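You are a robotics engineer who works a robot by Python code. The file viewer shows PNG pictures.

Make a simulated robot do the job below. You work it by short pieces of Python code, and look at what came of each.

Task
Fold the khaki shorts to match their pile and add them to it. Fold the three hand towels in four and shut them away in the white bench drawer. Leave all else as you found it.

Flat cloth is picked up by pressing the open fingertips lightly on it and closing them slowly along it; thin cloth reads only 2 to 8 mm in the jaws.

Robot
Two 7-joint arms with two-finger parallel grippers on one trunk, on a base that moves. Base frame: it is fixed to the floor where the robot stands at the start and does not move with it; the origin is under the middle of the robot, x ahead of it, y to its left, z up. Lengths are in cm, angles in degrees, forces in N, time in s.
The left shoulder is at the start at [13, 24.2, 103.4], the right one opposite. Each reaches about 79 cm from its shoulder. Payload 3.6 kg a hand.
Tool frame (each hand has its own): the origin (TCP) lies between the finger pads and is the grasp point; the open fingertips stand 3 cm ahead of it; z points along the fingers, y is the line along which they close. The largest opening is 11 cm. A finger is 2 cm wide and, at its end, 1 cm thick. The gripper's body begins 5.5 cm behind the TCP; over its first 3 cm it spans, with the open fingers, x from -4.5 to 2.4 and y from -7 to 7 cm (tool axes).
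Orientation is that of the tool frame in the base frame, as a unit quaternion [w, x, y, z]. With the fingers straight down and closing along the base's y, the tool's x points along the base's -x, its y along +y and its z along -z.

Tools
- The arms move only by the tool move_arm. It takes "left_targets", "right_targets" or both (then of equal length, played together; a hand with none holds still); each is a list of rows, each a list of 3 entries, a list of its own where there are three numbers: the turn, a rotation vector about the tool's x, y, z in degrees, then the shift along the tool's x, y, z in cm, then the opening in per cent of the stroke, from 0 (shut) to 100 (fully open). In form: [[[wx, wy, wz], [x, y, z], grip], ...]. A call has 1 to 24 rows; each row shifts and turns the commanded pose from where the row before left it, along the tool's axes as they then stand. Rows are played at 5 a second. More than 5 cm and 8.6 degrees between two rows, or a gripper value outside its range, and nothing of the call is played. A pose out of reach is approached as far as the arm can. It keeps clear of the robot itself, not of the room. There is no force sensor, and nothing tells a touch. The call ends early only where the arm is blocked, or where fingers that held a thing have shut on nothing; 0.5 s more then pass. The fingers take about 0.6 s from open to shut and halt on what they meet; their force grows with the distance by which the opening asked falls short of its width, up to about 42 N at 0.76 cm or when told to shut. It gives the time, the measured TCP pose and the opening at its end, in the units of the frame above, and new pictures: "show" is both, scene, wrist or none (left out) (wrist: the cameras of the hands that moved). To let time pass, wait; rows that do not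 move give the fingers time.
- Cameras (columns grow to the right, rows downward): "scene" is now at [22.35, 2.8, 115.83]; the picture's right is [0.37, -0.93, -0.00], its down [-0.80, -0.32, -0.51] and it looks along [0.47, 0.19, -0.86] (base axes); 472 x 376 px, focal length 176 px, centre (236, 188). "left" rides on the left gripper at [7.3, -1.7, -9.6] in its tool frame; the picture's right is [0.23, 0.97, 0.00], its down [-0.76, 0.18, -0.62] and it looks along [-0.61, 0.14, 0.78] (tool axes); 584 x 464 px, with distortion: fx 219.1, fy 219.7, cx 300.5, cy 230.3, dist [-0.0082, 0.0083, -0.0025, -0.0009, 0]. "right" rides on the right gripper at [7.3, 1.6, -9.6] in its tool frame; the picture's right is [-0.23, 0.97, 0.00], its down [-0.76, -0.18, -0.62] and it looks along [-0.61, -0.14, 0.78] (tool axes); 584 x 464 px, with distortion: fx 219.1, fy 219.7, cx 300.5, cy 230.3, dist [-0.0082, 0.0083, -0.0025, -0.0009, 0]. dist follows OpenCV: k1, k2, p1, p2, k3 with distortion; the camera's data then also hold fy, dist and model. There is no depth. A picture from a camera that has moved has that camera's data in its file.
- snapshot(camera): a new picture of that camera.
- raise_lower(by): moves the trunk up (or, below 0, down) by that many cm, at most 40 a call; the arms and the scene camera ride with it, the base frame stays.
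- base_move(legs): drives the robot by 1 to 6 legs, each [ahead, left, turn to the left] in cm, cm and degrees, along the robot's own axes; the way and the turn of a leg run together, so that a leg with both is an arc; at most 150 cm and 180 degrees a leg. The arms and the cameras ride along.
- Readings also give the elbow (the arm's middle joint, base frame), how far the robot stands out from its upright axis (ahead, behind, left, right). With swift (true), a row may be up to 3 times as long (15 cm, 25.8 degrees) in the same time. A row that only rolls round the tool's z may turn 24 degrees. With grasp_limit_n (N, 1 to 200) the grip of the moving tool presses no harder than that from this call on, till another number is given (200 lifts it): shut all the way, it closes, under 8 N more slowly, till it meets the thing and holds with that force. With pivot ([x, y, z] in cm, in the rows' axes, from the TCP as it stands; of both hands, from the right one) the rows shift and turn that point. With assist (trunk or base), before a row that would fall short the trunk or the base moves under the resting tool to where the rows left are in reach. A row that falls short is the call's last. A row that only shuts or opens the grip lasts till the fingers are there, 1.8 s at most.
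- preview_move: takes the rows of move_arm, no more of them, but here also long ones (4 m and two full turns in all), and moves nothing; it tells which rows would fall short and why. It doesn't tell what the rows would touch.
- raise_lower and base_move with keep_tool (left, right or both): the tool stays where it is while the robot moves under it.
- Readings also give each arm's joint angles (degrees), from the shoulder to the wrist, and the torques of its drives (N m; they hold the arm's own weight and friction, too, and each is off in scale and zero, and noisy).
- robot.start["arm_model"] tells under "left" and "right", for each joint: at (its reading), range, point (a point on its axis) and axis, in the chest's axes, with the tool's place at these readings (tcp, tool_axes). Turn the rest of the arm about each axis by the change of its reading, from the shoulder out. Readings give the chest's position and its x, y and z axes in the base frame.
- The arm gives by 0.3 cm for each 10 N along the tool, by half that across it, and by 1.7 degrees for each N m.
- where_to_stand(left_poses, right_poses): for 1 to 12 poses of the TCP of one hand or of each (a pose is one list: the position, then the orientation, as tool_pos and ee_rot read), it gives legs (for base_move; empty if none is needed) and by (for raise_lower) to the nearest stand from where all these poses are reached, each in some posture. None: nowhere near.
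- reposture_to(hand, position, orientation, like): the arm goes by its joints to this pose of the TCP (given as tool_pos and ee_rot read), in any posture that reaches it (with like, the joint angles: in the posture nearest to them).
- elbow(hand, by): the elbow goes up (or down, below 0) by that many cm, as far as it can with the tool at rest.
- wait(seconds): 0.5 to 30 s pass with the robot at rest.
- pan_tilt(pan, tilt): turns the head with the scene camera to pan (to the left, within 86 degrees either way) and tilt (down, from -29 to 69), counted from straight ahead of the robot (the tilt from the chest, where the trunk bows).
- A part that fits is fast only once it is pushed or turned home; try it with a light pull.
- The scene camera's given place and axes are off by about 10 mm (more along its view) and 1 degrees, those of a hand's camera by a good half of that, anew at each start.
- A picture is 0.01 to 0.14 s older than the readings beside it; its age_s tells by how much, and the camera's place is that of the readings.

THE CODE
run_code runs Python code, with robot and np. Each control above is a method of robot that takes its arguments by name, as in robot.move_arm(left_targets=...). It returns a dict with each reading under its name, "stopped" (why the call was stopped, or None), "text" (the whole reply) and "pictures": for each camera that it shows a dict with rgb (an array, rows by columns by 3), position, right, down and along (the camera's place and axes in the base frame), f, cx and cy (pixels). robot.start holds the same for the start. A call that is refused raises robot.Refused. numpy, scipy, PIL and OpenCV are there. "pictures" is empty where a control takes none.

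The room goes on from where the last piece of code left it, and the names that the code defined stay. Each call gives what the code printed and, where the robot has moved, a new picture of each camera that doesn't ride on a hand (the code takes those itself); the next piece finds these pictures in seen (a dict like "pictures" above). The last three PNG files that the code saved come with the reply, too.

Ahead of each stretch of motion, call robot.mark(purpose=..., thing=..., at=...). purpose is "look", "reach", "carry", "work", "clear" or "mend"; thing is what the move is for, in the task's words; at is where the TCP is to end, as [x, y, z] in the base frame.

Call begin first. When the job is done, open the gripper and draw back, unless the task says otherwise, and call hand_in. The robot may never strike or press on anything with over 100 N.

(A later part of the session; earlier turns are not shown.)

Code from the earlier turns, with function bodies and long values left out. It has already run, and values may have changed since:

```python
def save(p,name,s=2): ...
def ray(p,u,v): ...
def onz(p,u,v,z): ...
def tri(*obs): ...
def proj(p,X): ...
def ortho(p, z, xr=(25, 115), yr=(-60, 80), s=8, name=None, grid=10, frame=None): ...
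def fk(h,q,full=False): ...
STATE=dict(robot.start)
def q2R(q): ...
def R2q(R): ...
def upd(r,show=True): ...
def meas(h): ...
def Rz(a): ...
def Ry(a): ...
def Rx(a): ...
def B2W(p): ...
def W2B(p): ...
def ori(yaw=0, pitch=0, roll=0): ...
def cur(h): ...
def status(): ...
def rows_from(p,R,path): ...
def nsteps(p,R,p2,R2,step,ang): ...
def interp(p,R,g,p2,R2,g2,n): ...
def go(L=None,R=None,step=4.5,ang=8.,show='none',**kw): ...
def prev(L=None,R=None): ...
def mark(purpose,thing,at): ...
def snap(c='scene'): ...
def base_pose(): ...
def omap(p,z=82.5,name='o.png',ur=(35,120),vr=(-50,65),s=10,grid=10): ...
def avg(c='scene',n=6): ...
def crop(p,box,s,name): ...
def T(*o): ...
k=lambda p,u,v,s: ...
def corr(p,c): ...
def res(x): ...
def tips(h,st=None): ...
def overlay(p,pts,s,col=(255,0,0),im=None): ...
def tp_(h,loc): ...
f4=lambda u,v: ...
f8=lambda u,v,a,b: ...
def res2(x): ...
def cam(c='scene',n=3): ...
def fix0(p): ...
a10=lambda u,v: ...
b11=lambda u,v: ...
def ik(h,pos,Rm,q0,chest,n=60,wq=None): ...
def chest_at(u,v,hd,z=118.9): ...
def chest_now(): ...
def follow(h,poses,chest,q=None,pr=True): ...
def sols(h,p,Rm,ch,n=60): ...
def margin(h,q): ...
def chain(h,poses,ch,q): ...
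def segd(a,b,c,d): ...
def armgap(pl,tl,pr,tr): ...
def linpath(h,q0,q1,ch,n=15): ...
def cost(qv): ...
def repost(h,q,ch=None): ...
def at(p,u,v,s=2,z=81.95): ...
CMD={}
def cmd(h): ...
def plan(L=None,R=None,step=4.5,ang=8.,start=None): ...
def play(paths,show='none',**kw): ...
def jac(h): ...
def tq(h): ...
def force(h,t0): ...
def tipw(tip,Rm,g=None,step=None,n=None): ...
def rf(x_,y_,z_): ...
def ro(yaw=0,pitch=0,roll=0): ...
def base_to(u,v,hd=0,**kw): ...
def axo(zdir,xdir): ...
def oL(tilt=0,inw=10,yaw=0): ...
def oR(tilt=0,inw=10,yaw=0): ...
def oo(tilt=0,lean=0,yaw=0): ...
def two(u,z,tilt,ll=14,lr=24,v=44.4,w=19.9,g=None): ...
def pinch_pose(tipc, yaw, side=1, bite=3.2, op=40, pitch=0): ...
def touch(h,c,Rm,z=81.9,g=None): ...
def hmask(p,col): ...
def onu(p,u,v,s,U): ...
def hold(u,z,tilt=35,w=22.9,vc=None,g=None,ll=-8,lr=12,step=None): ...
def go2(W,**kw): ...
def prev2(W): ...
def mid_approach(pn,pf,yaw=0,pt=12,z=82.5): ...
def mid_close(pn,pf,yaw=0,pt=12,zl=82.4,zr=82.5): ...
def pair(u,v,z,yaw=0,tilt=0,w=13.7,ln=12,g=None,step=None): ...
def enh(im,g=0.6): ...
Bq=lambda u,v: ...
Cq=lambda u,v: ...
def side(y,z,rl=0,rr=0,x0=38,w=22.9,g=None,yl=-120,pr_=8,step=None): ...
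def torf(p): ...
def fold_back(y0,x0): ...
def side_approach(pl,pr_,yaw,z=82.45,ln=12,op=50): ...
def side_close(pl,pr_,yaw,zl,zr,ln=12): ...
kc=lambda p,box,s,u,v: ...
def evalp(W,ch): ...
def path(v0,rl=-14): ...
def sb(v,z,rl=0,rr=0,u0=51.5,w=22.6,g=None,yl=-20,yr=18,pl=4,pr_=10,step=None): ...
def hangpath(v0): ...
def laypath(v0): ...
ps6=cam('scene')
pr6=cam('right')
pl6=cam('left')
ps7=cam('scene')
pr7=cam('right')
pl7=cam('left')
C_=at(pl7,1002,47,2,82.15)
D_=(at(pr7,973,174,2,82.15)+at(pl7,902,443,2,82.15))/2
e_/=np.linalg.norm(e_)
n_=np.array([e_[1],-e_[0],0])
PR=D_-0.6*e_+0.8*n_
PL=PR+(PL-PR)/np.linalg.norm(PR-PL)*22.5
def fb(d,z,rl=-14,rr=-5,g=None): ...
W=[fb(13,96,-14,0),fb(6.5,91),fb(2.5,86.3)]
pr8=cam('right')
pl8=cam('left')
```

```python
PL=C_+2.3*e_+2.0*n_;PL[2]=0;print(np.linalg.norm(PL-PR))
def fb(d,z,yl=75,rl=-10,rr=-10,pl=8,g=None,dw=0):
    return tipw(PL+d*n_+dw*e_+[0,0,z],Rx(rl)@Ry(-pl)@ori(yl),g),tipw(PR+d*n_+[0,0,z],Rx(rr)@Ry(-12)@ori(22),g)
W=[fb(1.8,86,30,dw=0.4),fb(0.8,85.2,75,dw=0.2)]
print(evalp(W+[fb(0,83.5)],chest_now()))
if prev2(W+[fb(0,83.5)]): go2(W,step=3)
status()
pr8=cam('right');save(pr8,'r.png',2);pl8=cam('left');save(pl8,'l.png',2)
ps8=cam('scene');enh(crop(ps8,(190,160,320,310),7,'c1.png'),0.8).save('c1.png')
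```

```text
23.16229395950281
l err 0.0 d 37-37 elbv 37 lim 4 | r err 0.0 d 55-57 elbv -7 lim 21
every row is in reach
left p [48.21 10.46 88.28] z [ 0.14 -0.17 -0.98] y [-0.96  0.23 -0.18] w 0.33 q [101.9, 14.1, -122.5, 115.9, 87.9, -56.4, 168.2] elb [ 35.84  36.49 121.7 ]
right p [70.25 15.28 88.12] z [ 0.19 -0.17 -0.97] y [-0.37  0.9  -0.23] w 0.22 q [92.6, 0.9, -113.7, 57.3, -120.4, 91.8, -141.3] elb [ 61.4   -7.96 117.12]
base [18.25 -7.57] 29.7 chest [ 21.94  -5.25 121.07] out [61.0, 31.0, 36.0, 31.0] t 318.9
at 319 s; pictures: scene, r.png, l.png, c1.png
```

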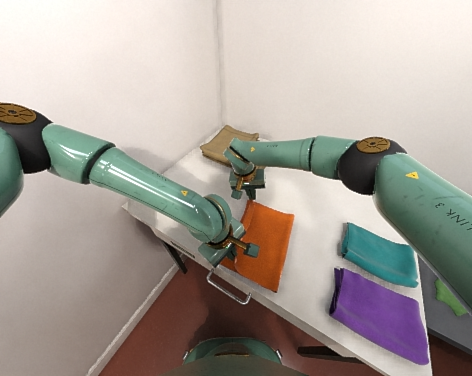

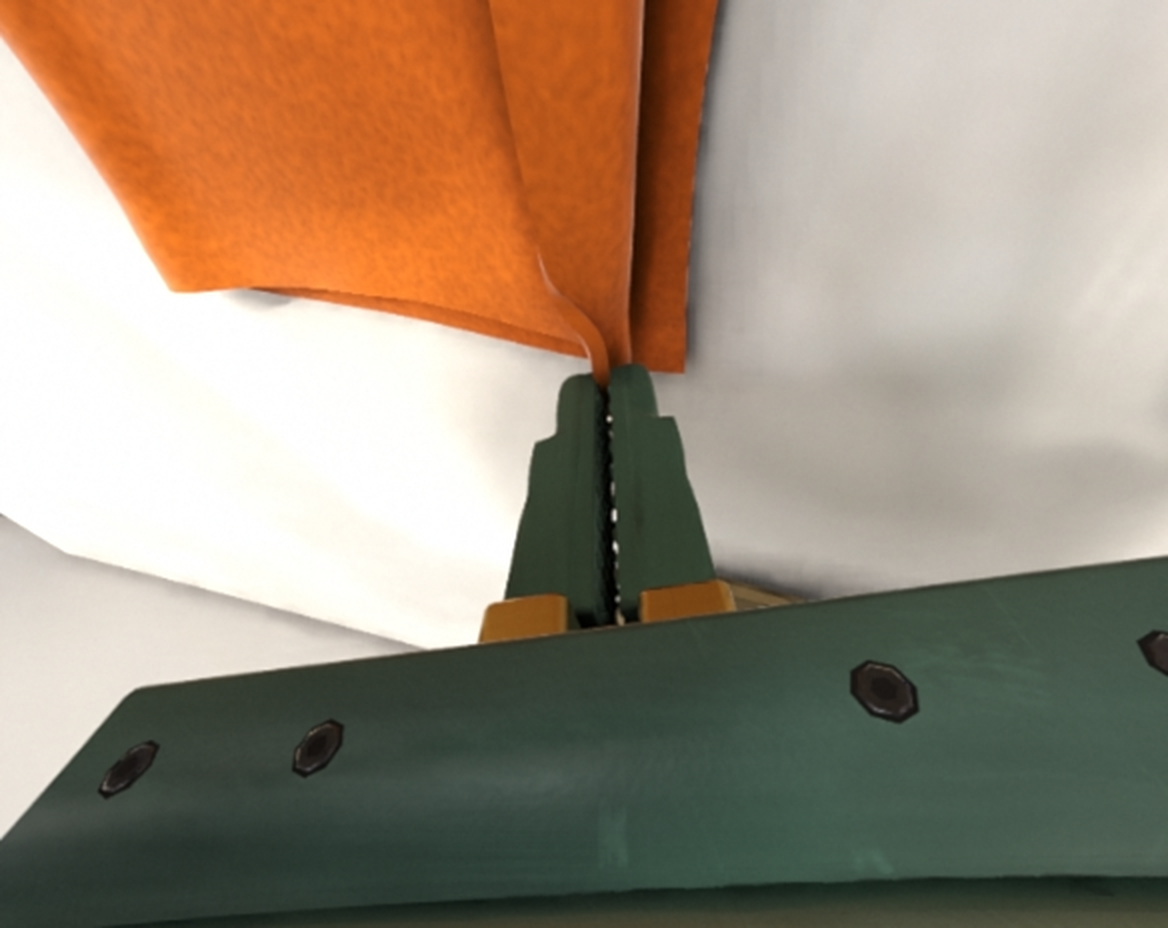

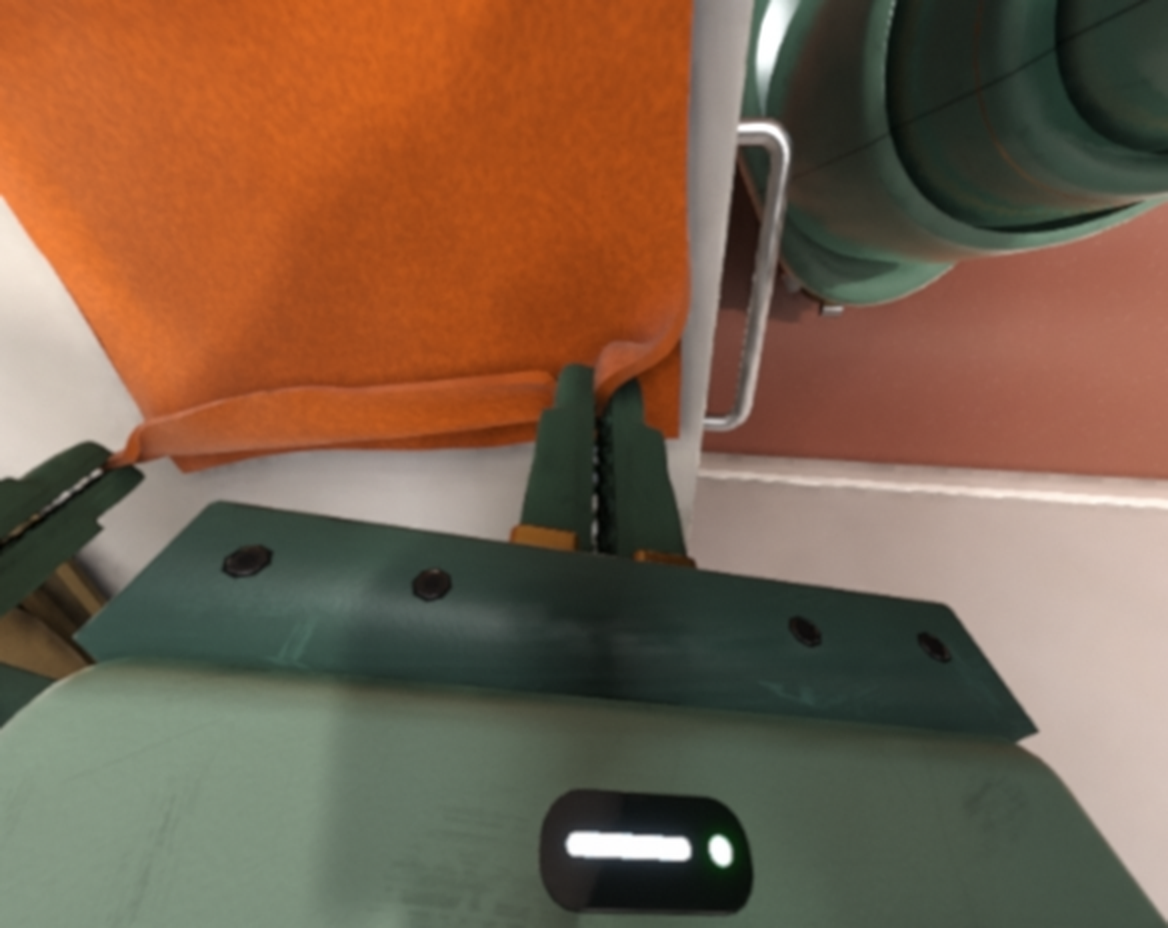

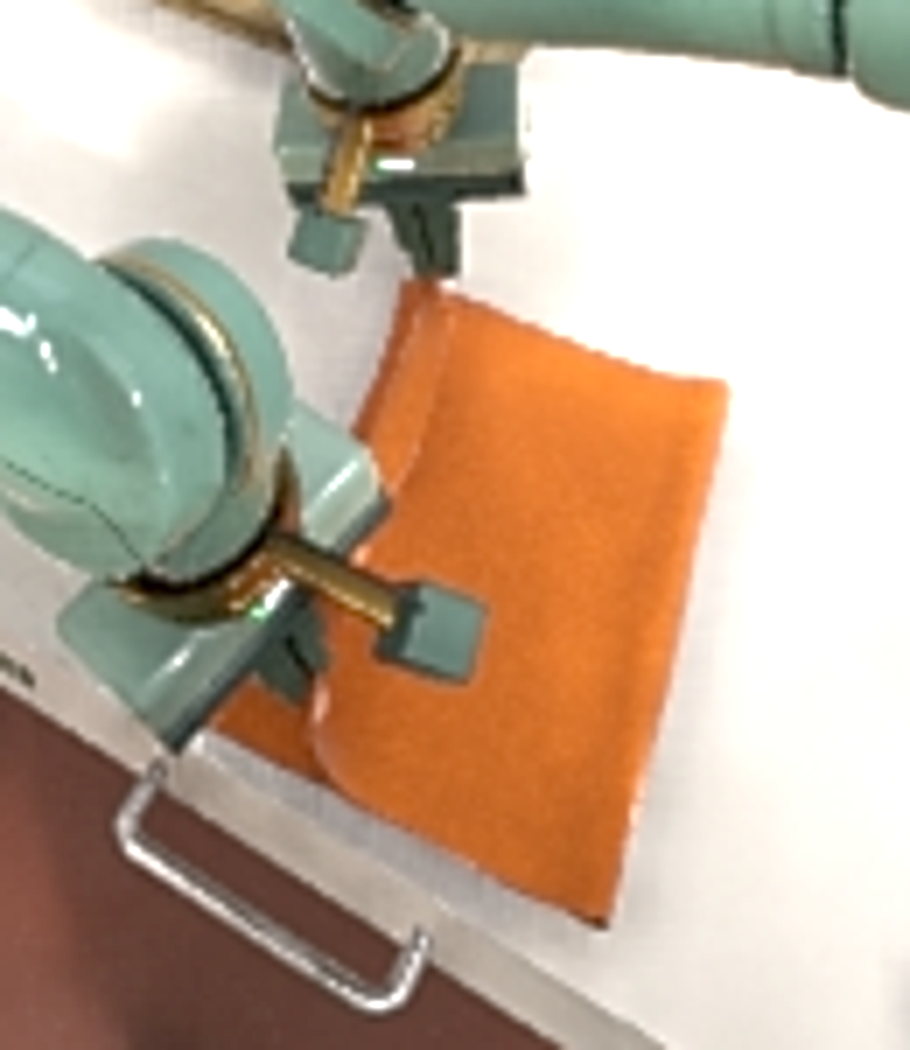

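```python
l0,r0=fb(0.5,83.8,72,dw=0.4)[0],fb(0,83.7)[1]
go2([(l0,r0)],step=1.2)
mark('clear','orange hand towel',PL+[0,0,93])
go2([((None,None,24,None,3),(None,None,24,None,3))])
pr8=cam('right');save(pr8,'r.png',2);pl8=cam('left');save(pl8,'l.png',2)
```

```text
at 321 s; pictures: scene, r.png, l.png
```

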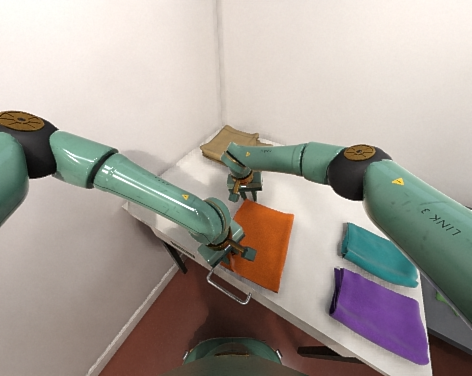

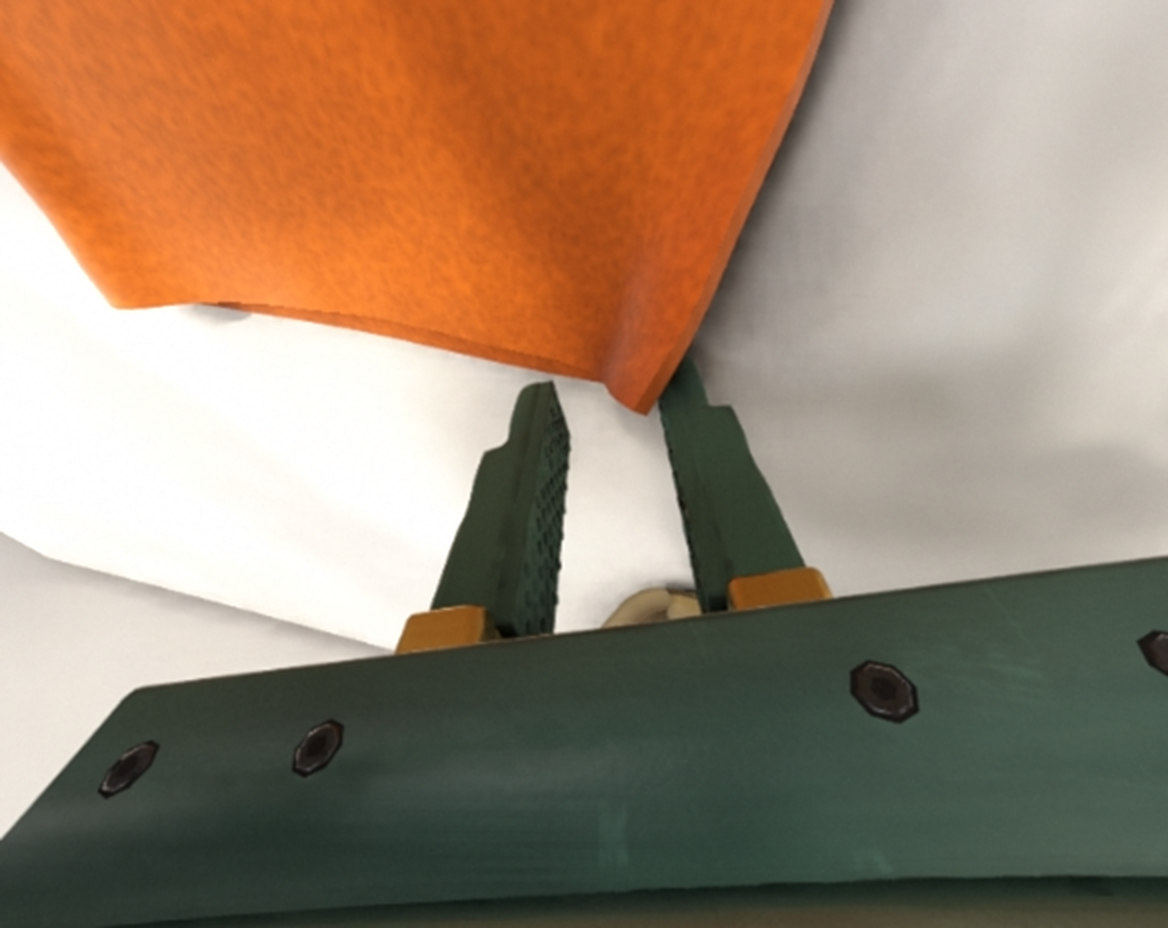

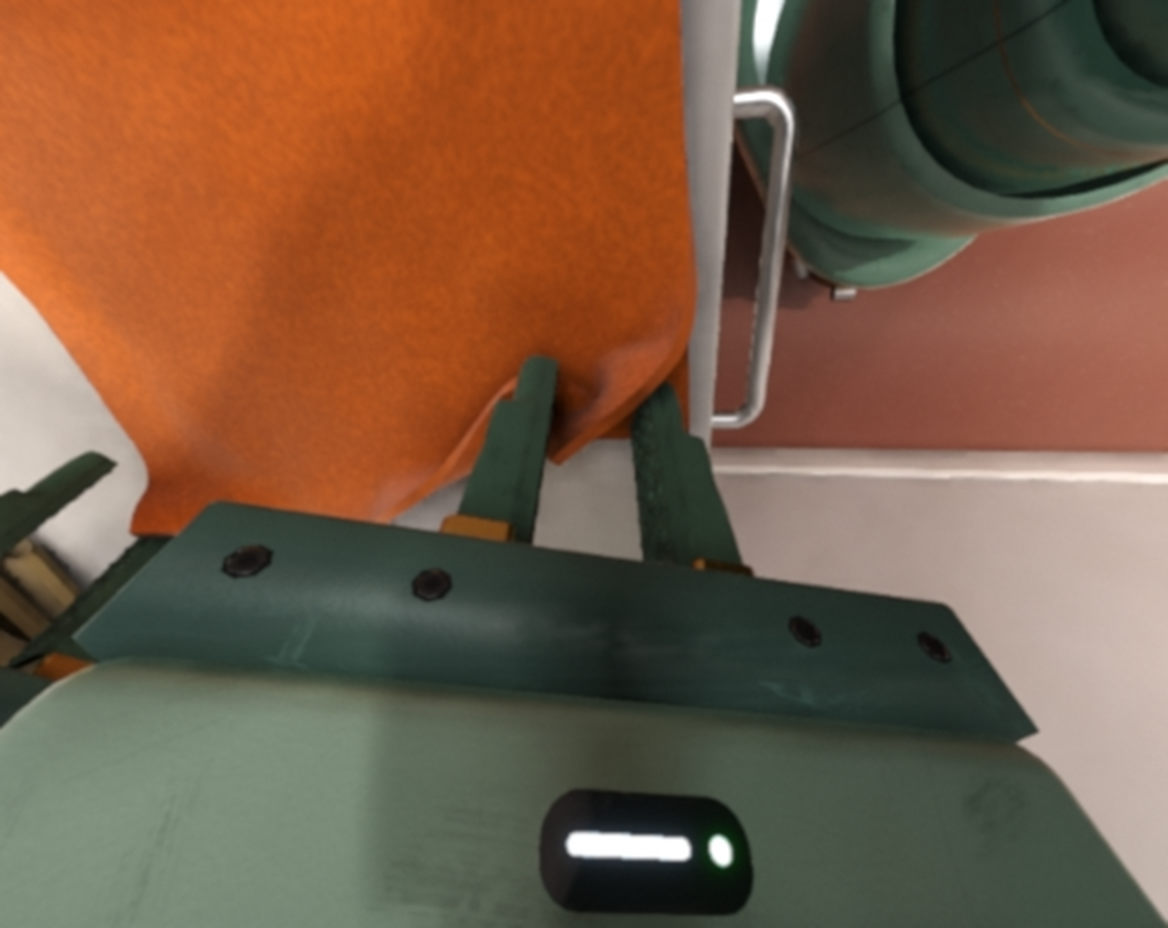

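```python
l1,r1=fb(-3.5,85.5,66,dw=-0.8,g=30)[0],tipw(PR+np.array([0.8,2.2,86.2]),Rx(-4)@Ry(-14)@ori(20),30)
W=[(l1,r1),(tipw((48,15,93),ori(20,10),30),tipw((68,12,96),ori(0,12),30)),(tipw((46,15,97),ori(-40,10),30),tipw((62,-6,98),ori(-35,10),30))]
print(evalp(W,chest_now()))
if prev2(W): go2(W)
status()
ps9=cam('scene',5);save(ps9,'s.png',3);omap(ps9,82.5,'o.png',(35,85),(-20,30),20,5)
pl9=cam('left');save(pl9,'l.png',2)
```

```text
l err 0.0 d 32-35 elbv 41 lim 16 | r err 0.0 d 32-56 elbv -8 lim 16
every row is in reach
left p [ 45.5   15.31 100.21] z [ 0.14 -0.11 -0.98] y [0.65 0.76 0.  ] w 3.26 q [116.8, 27.7, -113.4, 128.7, 109.2, -70.0, 47.9] elb [ 29.53  40.99 129.21]
right p [ 61.47  -5.74 101.19] z [ 0.14 -0.1  -0.99] y [ 0.57  0.82 -0.  ] w 3.28 q [107.9, 46.4, -103.4, 128.2, -127.8, 108.2, -68.7] elb [ 66.07 -31.58 124.31]
base [18.25 -7.57] 29.7 chest [ 21.97  -5.23 120.94] out [44.0, 31.0, 43.0, 52.0] t 325.3
at 325 s; pictures: scene, s.png, o.png, l.png
```

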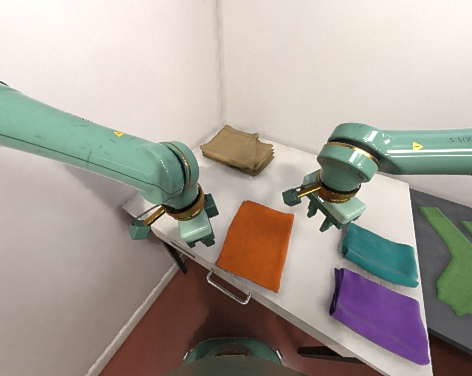

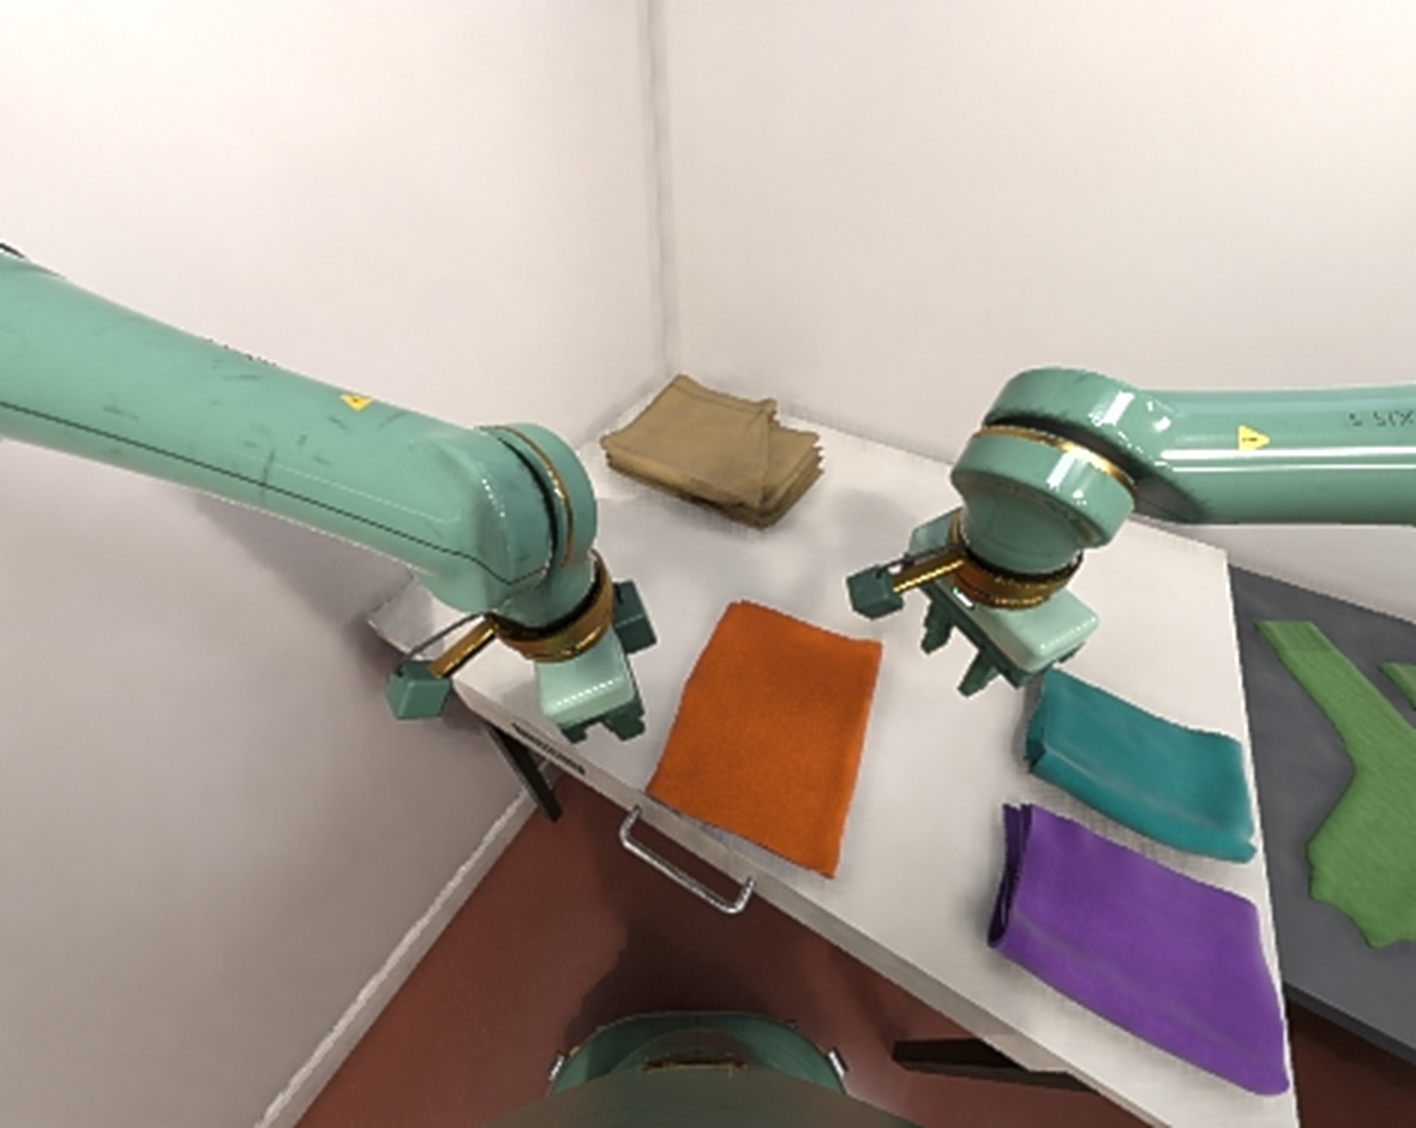

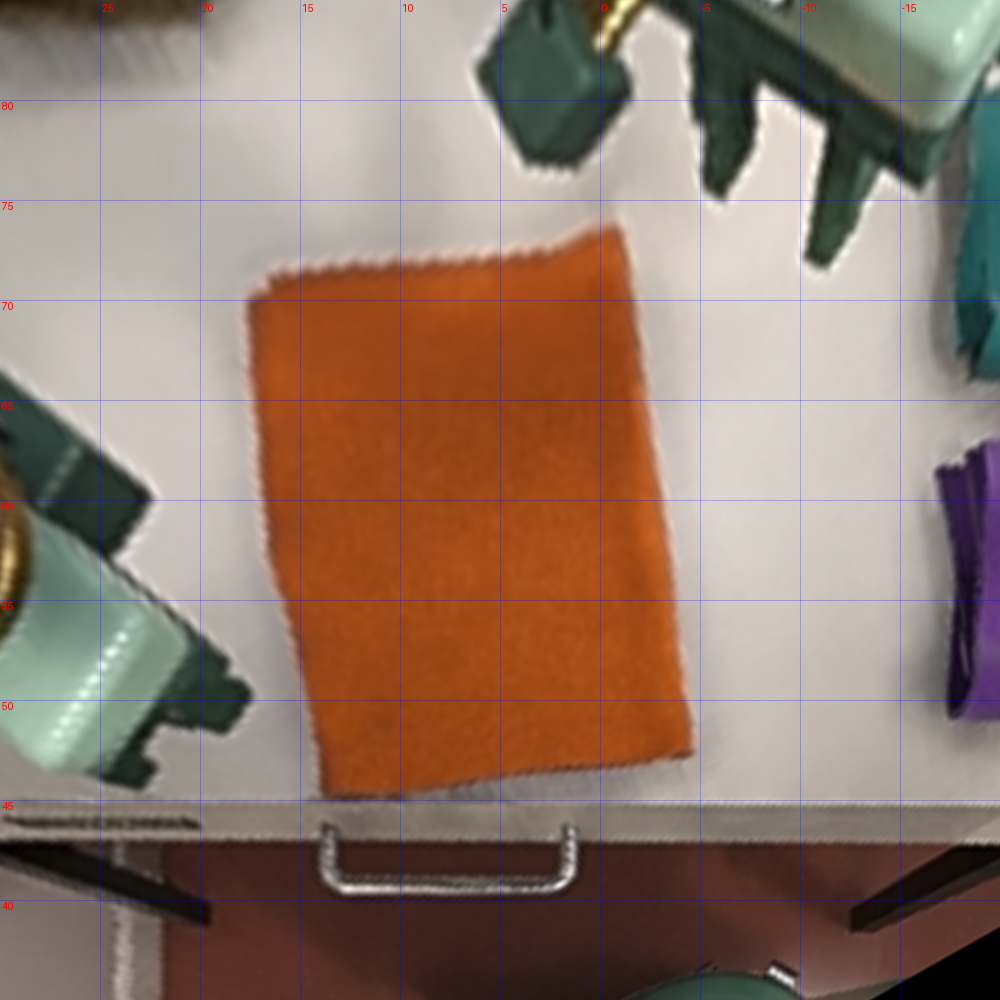

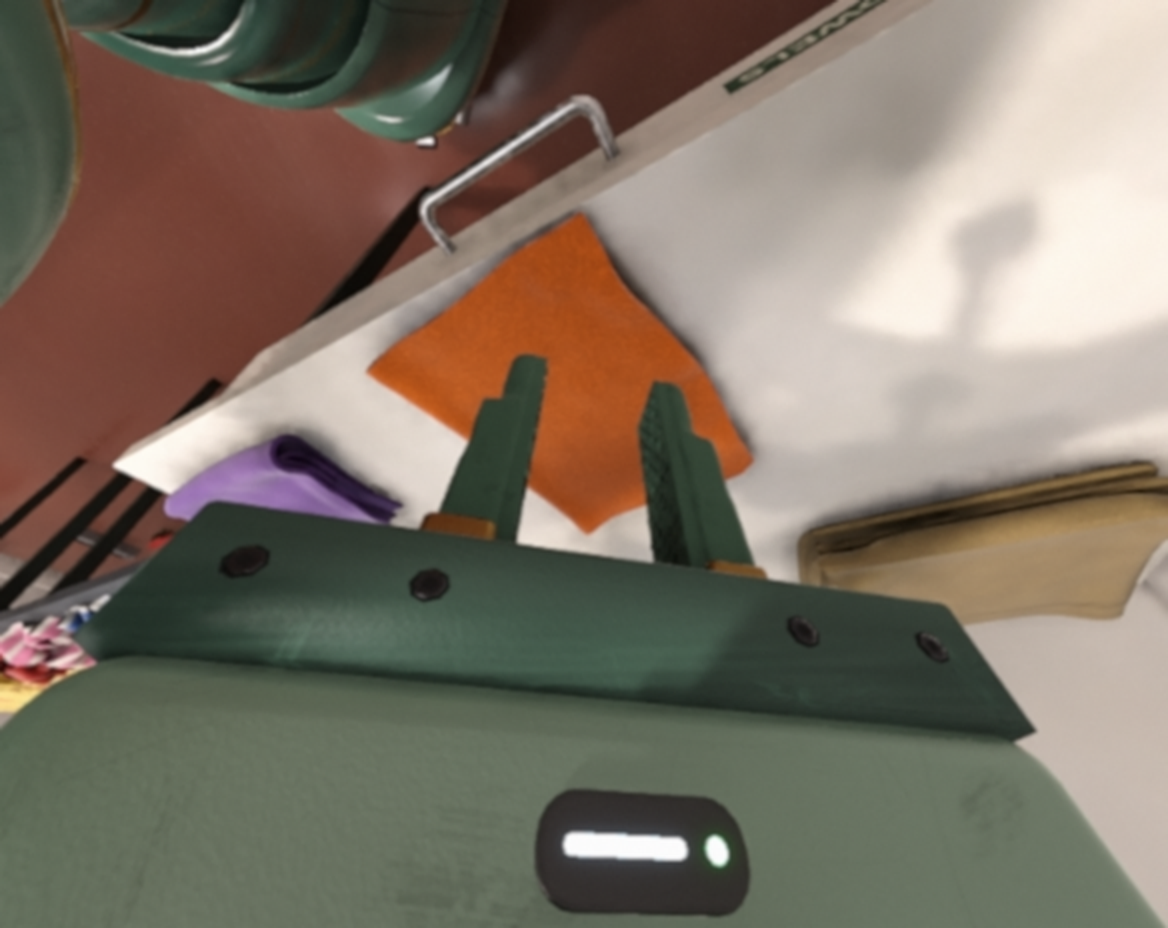

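```python
print('feet',T(k(ps9,637,808,3),k(pl9,612,155,2)),T(k(ps9,752,880,3),k(pl9,452,252,2)))
print('bar',T(k(ps9,625,838,3),k(pl9,583,103,2)),T(k(ps9,735,909,3),k(pl9,427,207,2)))
def hw(u,tilt=30,ln=-8,v=9.5,z=74.3,g=None,back=0,step=None):
    Rm=oo(tilt,ln);return (np.array([u,v,z])-Rm[:,2]*(1.0+back),Rm,g,step)
for z in (104,111,116):
  for bp in [(-8,-8,0),(-8,-4,0),(-8,-8,8)]:
    ch=chest_at(*bp,z)
    print(z,bp)
    print('   pull',evalp([(hw(u),None) for u in (41.5,32,22,11.5)],ch)[:45])
    print('   pick',evalp([pair(59.2,6,82.4,6.5,t,13.4,12) for t in (0,)],ch), '|| tilt15', evalp([pair(59.2,6,82.4,6.5,15,13.4,15)],ch))
    print('   lay ',evalp([pair(43,8,85,0,5),pair(38,8,81,0,5),pair(28,8,72.6,0,5)],ch))
```

```text
feet (array([45.08, 15.4 , 75.39]), [0.1, 0.1]) (array([45.32,  1.63, 74.63]), [0.09, 0.09])
bar (array([42.1 , 14.92, 74.85]), [0.11, 0.11]) (array([42.24,  2.  , 74.31]), [0.18, 0.18])
104 (-8, -8, 0)
   pull l err 11.1 d 25-29 elbv 40 lim 2 | r err 0.0 
   pick l err 0.0 d 53-53 elbv 31 lim 28 | r err 1.7 d 60-60 elbv -18 lim 2 || tilt15 l err 0.0 d 47-47 elbv 35 lim 45 | r err 0.0 d 56-56 elbv -29 lim 22
   lay  l err 1.3 d 25-36 elbv 45 lim 2 | r err 0.0 d 37-46 elbv -31 lim 17
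104 (-8, -4, 0)
   pull l err 9.4 d 25-30 elbv 38 lim 2 | r err 0.0 d
   pick l err 0.0 d 53-53 elbv 33 lim 29 | r err 0.0 d 60-60 elbv -19 lim 10 || tilt15 l err 0.0 d 47-47 elbv 37 lim 46 | r err 0.0 d 54-54 elbv -29 lim 29
   lay  l err 1.5 d 25-36 elbv 47 lim 2 | r err 0.0 d 34-44 elbv -31 lim 16
104 (-8, -8, 8)
   pull l err 10.3 d 25-33 elbv 39 lim 2 | r err 0.0 
   pick l err 0.0 d 56-56 elbv 28 lim 27 | r err 0.0 d 58-58 elbv -25 lim 26 || tilt15 l err 0.0 d 51-51 elbv 34 lim 48 | r err 0.0 d 52-52 elbv -31 lim 38
   lay  l err 0.0 d 26-40 elbv 45 lim 5 | r err 0.0 d 34-43 elbv -30 lim 14
111 (-8, -8, 0)
   pull l err 4.9 d 25-35 elbv 40 lim 2 | r err 0.0 d
   pick l err 0.0 d 56-56 elbv 27 lim 32 | r err 4.3 d 60-60 elbv -18 lim 2 || tilt15 l err 0.0 d 51-51 elbv 33 lim 44 | r err 0.0 d 59-59 elbv -24 lim 13
   lay  l err 0.0 d 29-39 elbv 44 lim 11 | r err 0.0 d 41-49 elbv -31 lim 13
111 (-8, -4, 0)
   pull l err 3.8 d 25-36 elbv 38 lim 2 | r err 0.0 d
   pick l err 0.0 d 56-56 elbv 29 lim 33 | r err 3.0 d 60-60 elbv -16 lim 5 || tilt15 l err 0.0 d 51-51 elbv 35 lim 44 | r err 0.0 d 58-58 elbv -25 lim 23
   lay  l err 0.0 d 29-39 elbv 45 lim 10 | r err 0.0 d 38-46 elbv -31 lim 12
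111 (-8, -8, 8)
   pull l err 4.7 d 25-38 elbv 40 lim 2 | r err 0.0 d
   pick l err 0.0 d 60-60 elbv 22 lim 27 | r err 0.6 d 60-60 elbv -20 lim 17 || tilt15 l err 0.0 d 54-54 elbv 31 lim 45 | r err 0.0 d 56-56 elbv -29 lim 33
   lay  l err 0.0 d 32-43 elbv 43 lim 17 | r err 0.0 d 38-45 elbv -31 lim 10
116 (-8, -8, 0)
   pull l err 0.5 d 25-40 elbv 38 lim 2 | r err 0.0 d
   pick l err 0.0 d 59-59 elbv 23 lim 31 | r err 6.6 d 60-60 elbv -19 lim 3 || tilt15 l err 0.0 d 54-54 elbv 30 lim 43 | r err 2.2 d 60-60 elbv -19 lim 3
   lay  l err 0.0 d 34-42 elbv 42 lim 21 | r err 0.0 d 44-51 elbv -30 lim 13
116 (-8, -4, 0)
   pull l err 0.0 d 26-40 elbv 37 lim 3 | r err 0.0 d
   pick l err 0.0 d 59-59 elbv 25 lim 32 | r err 5.2 d 60-60 elbv -17 lim 6 || tilt15 l err 0.0 d 54-54 elbv 32 lim 44 | r err 0.0 d 60-60 elbv -17 lim 8
   lay  l err 0.0 d 34-42 elbv 43 lim 21 | r err 0.0 d 42-49 elbv -30 lim 11
116 (-8, -8, 8)
   pull l err 0.0 d 25-43 elbv 39 lim 2 | r err 0.0 d
   pick l err 2.4 d 60-60 elbv 21 lim 22 | r err 3.5 d 60-60 elbv -18 lim 6 || tilt15 l err 0.0 d 57-57 elbv 27 lim 39 | r err 0.0 d 58-58 elbv -25 lim 26
   lay  l err 0.0 d 37-45 elbv 42 lim 27 | r err 0.0 d 42-47 elbv -31 lim 9
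at 325 s; pictures: none, as the robot has not moved
```

```python
mark('reach','white bench drawer handle',(39,9,79))
r=base_to(-3,-5,0);print(r['stopped'])
status()
def hw(u,tilt=30,ln=-8,v=8.7,z=74.6,g=None,back=0,step=None):
    Rm=oo(tilt,ln);return (np.array([u,v,z])-Rm[:,2]*(1.0+back),Rm,g,step)
Lw=[hw(41.8,back=12,g=32),hw(41.8,back=5,g=32)]
allw=Lw+[hw(41.8),hw(30),hw(16.8)]
follow('left',[w[:2] for w in allw],chest_now())
if 'every row' in prev(allw)['text']: go(Lw)
status()
pl10=cam('left');save(pl10,'l.png',2);ps10=cam('scene');save(ps10,'s.png',3)
```

```text
None
left p [ 31.49   1.43 100.2 ] z [ 0.07 -0.17 -0.98] y [0.94 0.35 0.  ] w 3.26 q [116.8, 27.7, -113.4, 128.7, 109.2, -70.0, 48.1] elb [ 30.04  31.63 129.19]
right p [ 35.22 -24.75 101.21] z [ 0.07 -0.15 -0.99] y [ 0.9   0.44 -0.  ] w 3.28 q [107.9, 46.4, -103.4, 128.0, -127.7, 108.2, -69.0] elb [ 26.73 -49.52 124.28]
base [-3.51 -4.91] 0.7 chest [  0.89  -5.06 120.93] out [44.0, 32.0, 43.0, 52.0] t 327.4
left [35.36 10.51 85.75] err 0.0 [  95.   39. -132.  130.   42.  -73.   46.] elb [ 28.  37. 118.] sh-wr 30.5
left [38.83  9.54 79.75] err 0.0 [  88.   33. -131.  115.   37.  -64.   44.] elb [ 29.  35. 114.] sh-wr 37.1
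left [41.3   8.84 75.46] err 0.0 [  83.   28. -131.  103.   33.  -56.   42.] elb [ 30.  32. 112.] sh-wr 41.9
left [29.5   8.84 75.46] err 0.0 [  73.   33. -132.  121.   27.  -79.   55.] elb [ 27.  35. 108.] sh-wr 34.7
left [16.3   8.84 75.46] err 0.0 [  55.   34. -135.  131.   20. -106.   68.] elb [ 21.  35. 101.] sh-wr 30.3
every row is in reach
left p [38.83  9.6  79.73] z [ 0.49 -0.14 -0.86] y [ 0.87 -0.    0.5 ] w 3.56 q [82.4, 36.8, -123.9, 115.5, 38.2, -66.3, 37.0] elb [ 27.51  36.28 112.19]
right p [ 35.26 -24.76 101.19] z [ 0.07 -0.15 -0.99] y [ 0.9   0.44 -0.  ] w 3.28 q [108.0, 46.4, -103.4, 128.1, -127.7, 108.3, -69.0] elb [ 26.73 -49.52 124.28]
base [-3.51 -4.91] 0.7 chest [  0.96  -5.05 120.87] out [47.0, 32.0, 48.0, 52.0] t 329.4
at 329 s; pictures: scene, l.png, s.png
```

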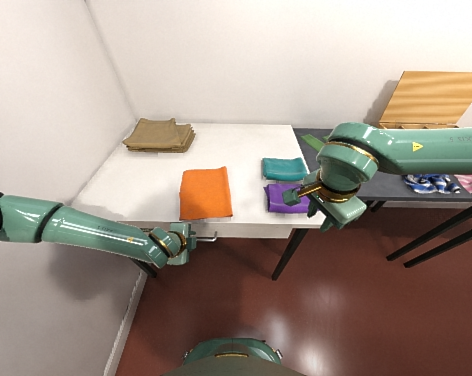

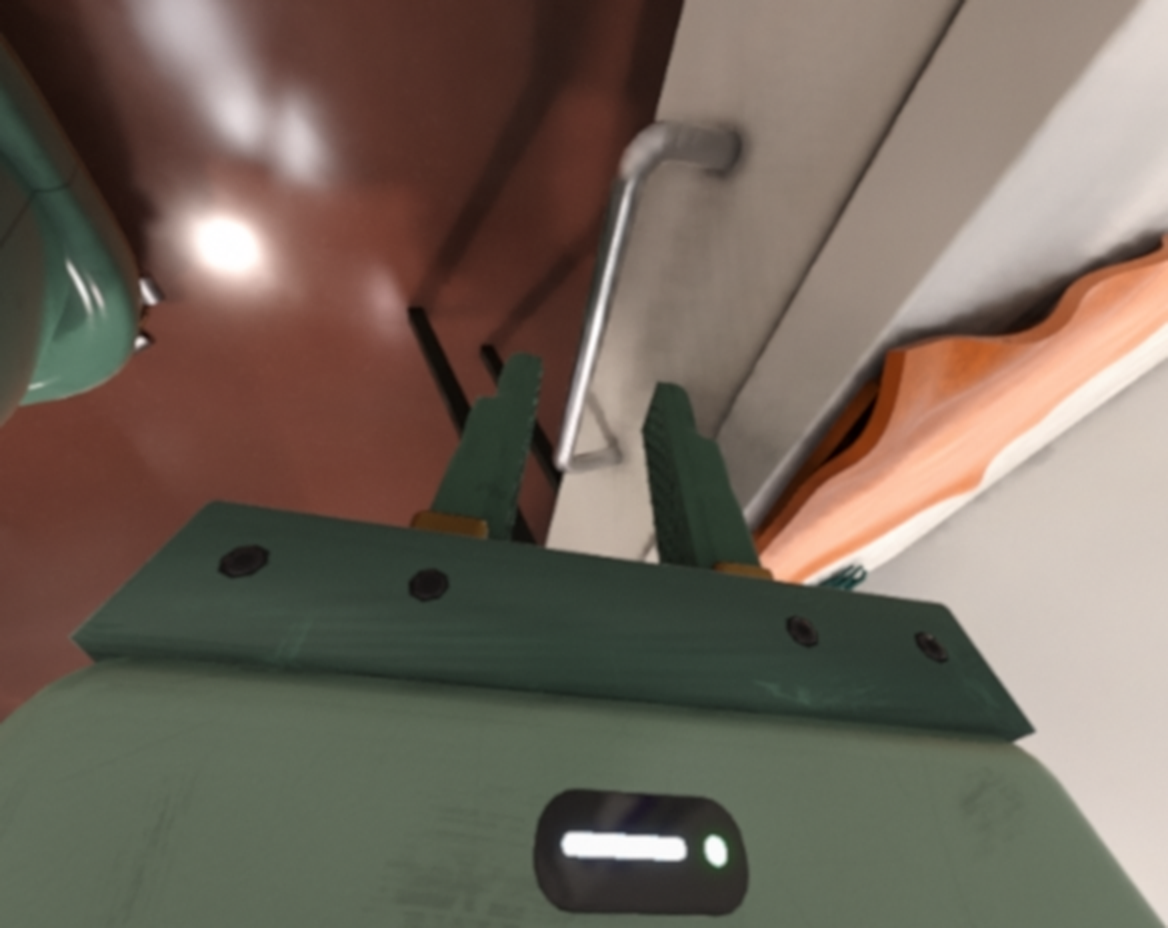

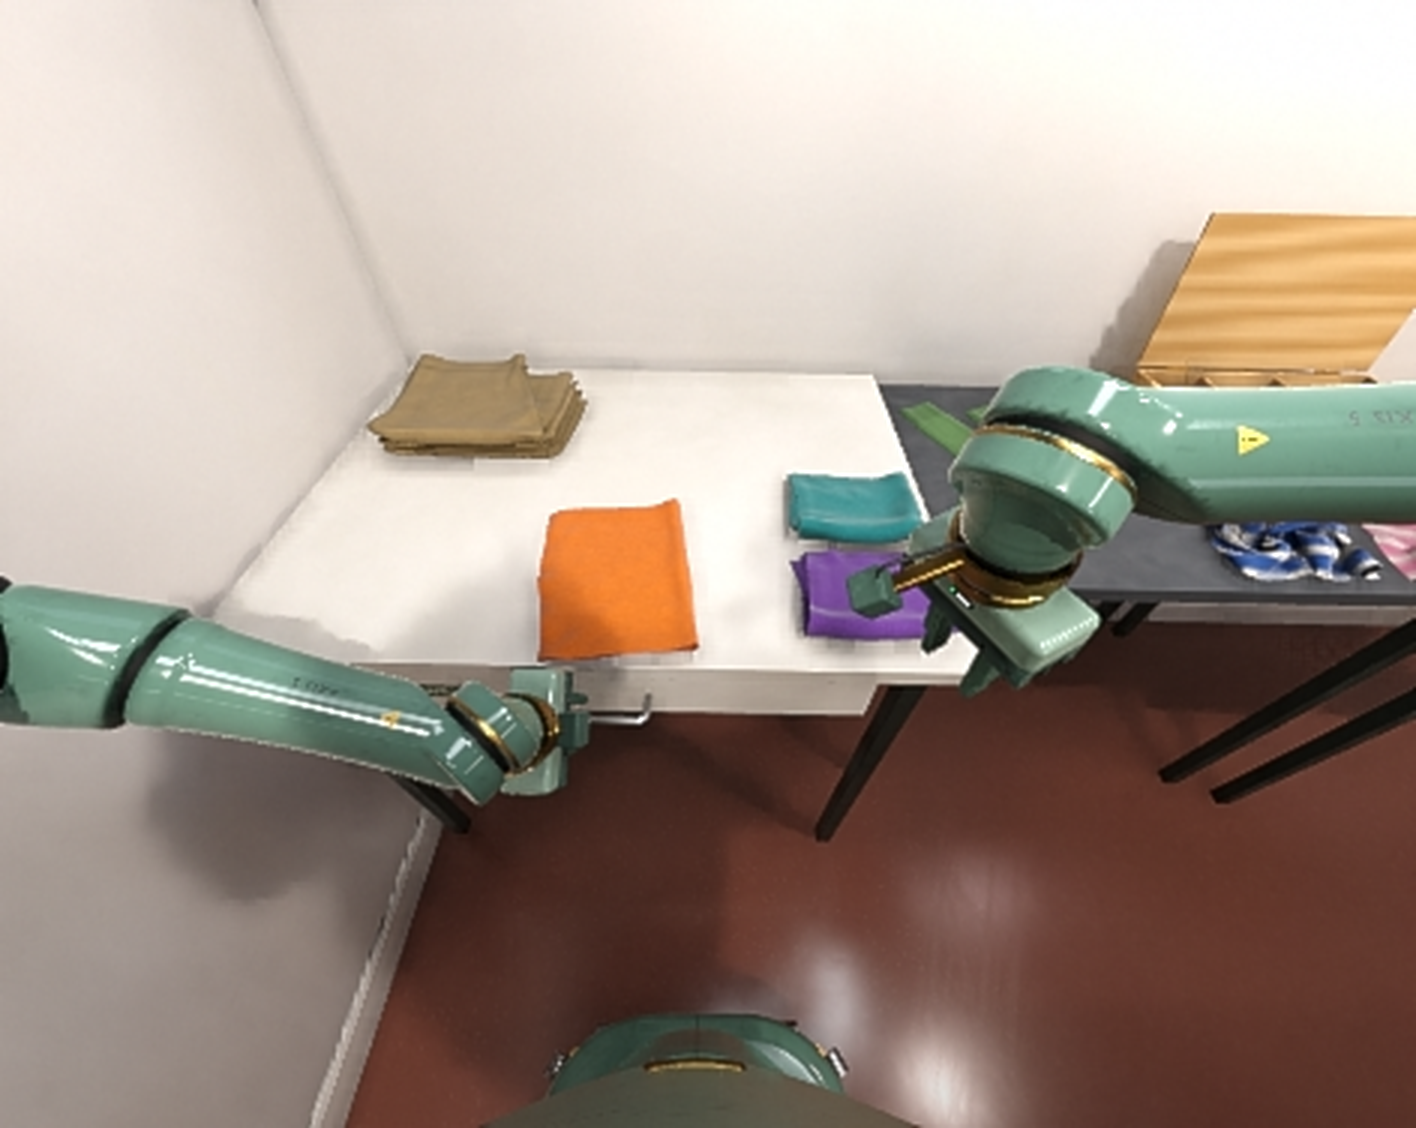

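```python
def uzline(p,pts,s):
    out=[]
    for x,y in pts:
        a=at(p,x,y,s,70);b=at(p,x,y,s,80);out.append((a[[0,2]],b[[0,2]]))
    return out
Ls=uzline(pl10,[(622,215),(600,310),(572,435)],2)+uzline(ps10,[(600,720),(635,721)],3)+uzline(ps9,[(650,858),(710,896)],3)+uzline(pl9,[(460,183),(550,122)],2)
A_=[];b_=[]
for a,b in Ls:
    d=(b-a)/np.linalg.norm(b-a);n=np.array([d[1],-d[0]]);A_.append(n);b_.append(n@a)
x,*_=np.linalg.lstsq(np.array(A_),np.array(b_),rcond=None);print(x,np.array(A_)@x-b_)
print('edge',[at(ps10,x_,y_,3,81.8).round(1) for x_,y_ in [(380,661),(600,664),(760,667),(950,671)]])
print('front bottom',[at(ps10,x_,y_,3,69.5).round(1) for x_,y_ in [(660,711),(863,714)]])
print(T(k(pl10,733,150,2),k(pl9,612,155,2),k(ps9,637,808,3)),T(k(pl10,617,455,2),k(pl9,452,252,2),k(ps10,648,696,3),k(ps9,752,880,3)))
```

```text
[42.08 73.8 ] [ 0.04  0.01 -0.1   0.02  0.08 -0.04 -0.17  0.05  0.1 ]
edge [array([45. , 32.1, 81.8]), array([45.1,  6.8, 81.8]), array([ 45.1, -11.8,  81.8]), array([ 45. , -34. ,  81.8])]
front bottom [array([45.5,  0.4, 69.5]), array([ 45.6, -26.9,  69.5])]
(array([45.26, 15.46, 74.32]), [0.14, 0.2, 0.26]) (array([45.3 ,  1.59, 74.19]), [0.18, 0.17, 0.15, 0.22])
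at 329 s; pictures: none, as the robot has not moved
```

```python
def hw(u,tilt=30,ln=-8,v=8.6,z=73.9,g=None,back=0,step=None,n=None):
    Rm=oo(tilt,ln);return (np.array([u,v,z])-Rm[:,2]*(1.15+back),Rm,g,step,n)
mark('reach','white bench drawer handle',hw(42.0)[0])
go([hw(41.9,back=3,g=24),hw(41.9,g=24)],step=1.6)
t0=tq('left')
go([hw(42.05,g=0,n=2),(None,None,0,None,2)])
print(STATE['left_gripper_width'],force('left',t0))
mark('work','white bench drawer',hw(17)[0])
if STATE['left_gripper_width']>0.4:
    go([hw(37)],step=1.3)
    print(cur('left')[0]-CMD['left'][0] if 'left' in CMD else None,STATE['left_gripper_width'],force('left',t0))
pl11=cam('left');save(pl11,'l.png',2)
```

```text
0.97 [-2.17 -1.   -3.14]
left off by [ 0.59  0.07 -0.02]
[ 0.59  0.07 -0.02] 0.97 [13.82 -2.05 -4.31]
at 333 s; pictures: scene, l.png
```

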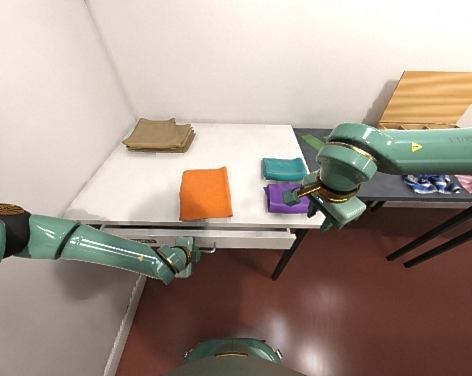

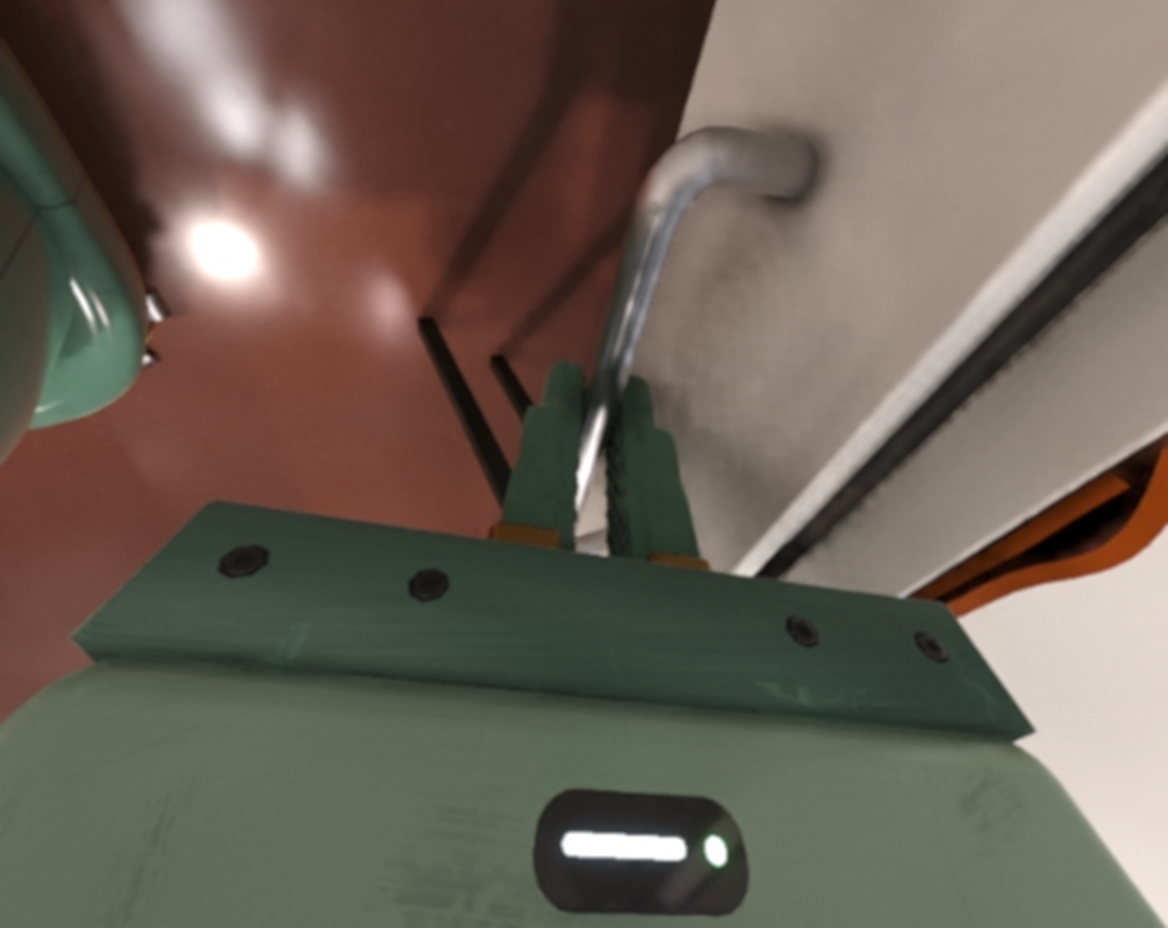

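```python
if 'every row' in prev([hw(17)])['text']:
    go([hw(21)],step=2.5)
print(cur('left')[0],STATE['left_gripper_width'])
ps11=cam('scene',5);save(ps11,'s.png',3);pr11=cam('right');save(pr11,'r.png',2);pl11=cam('left');save(pl11,'l.png',2)
```

```text
every row is in reach
left off by [0.61 0.23 0.09]
[21.04  8.99 74.98] 0.97
at 335 s; pictures: scene, s.png, r.png, l.png
```

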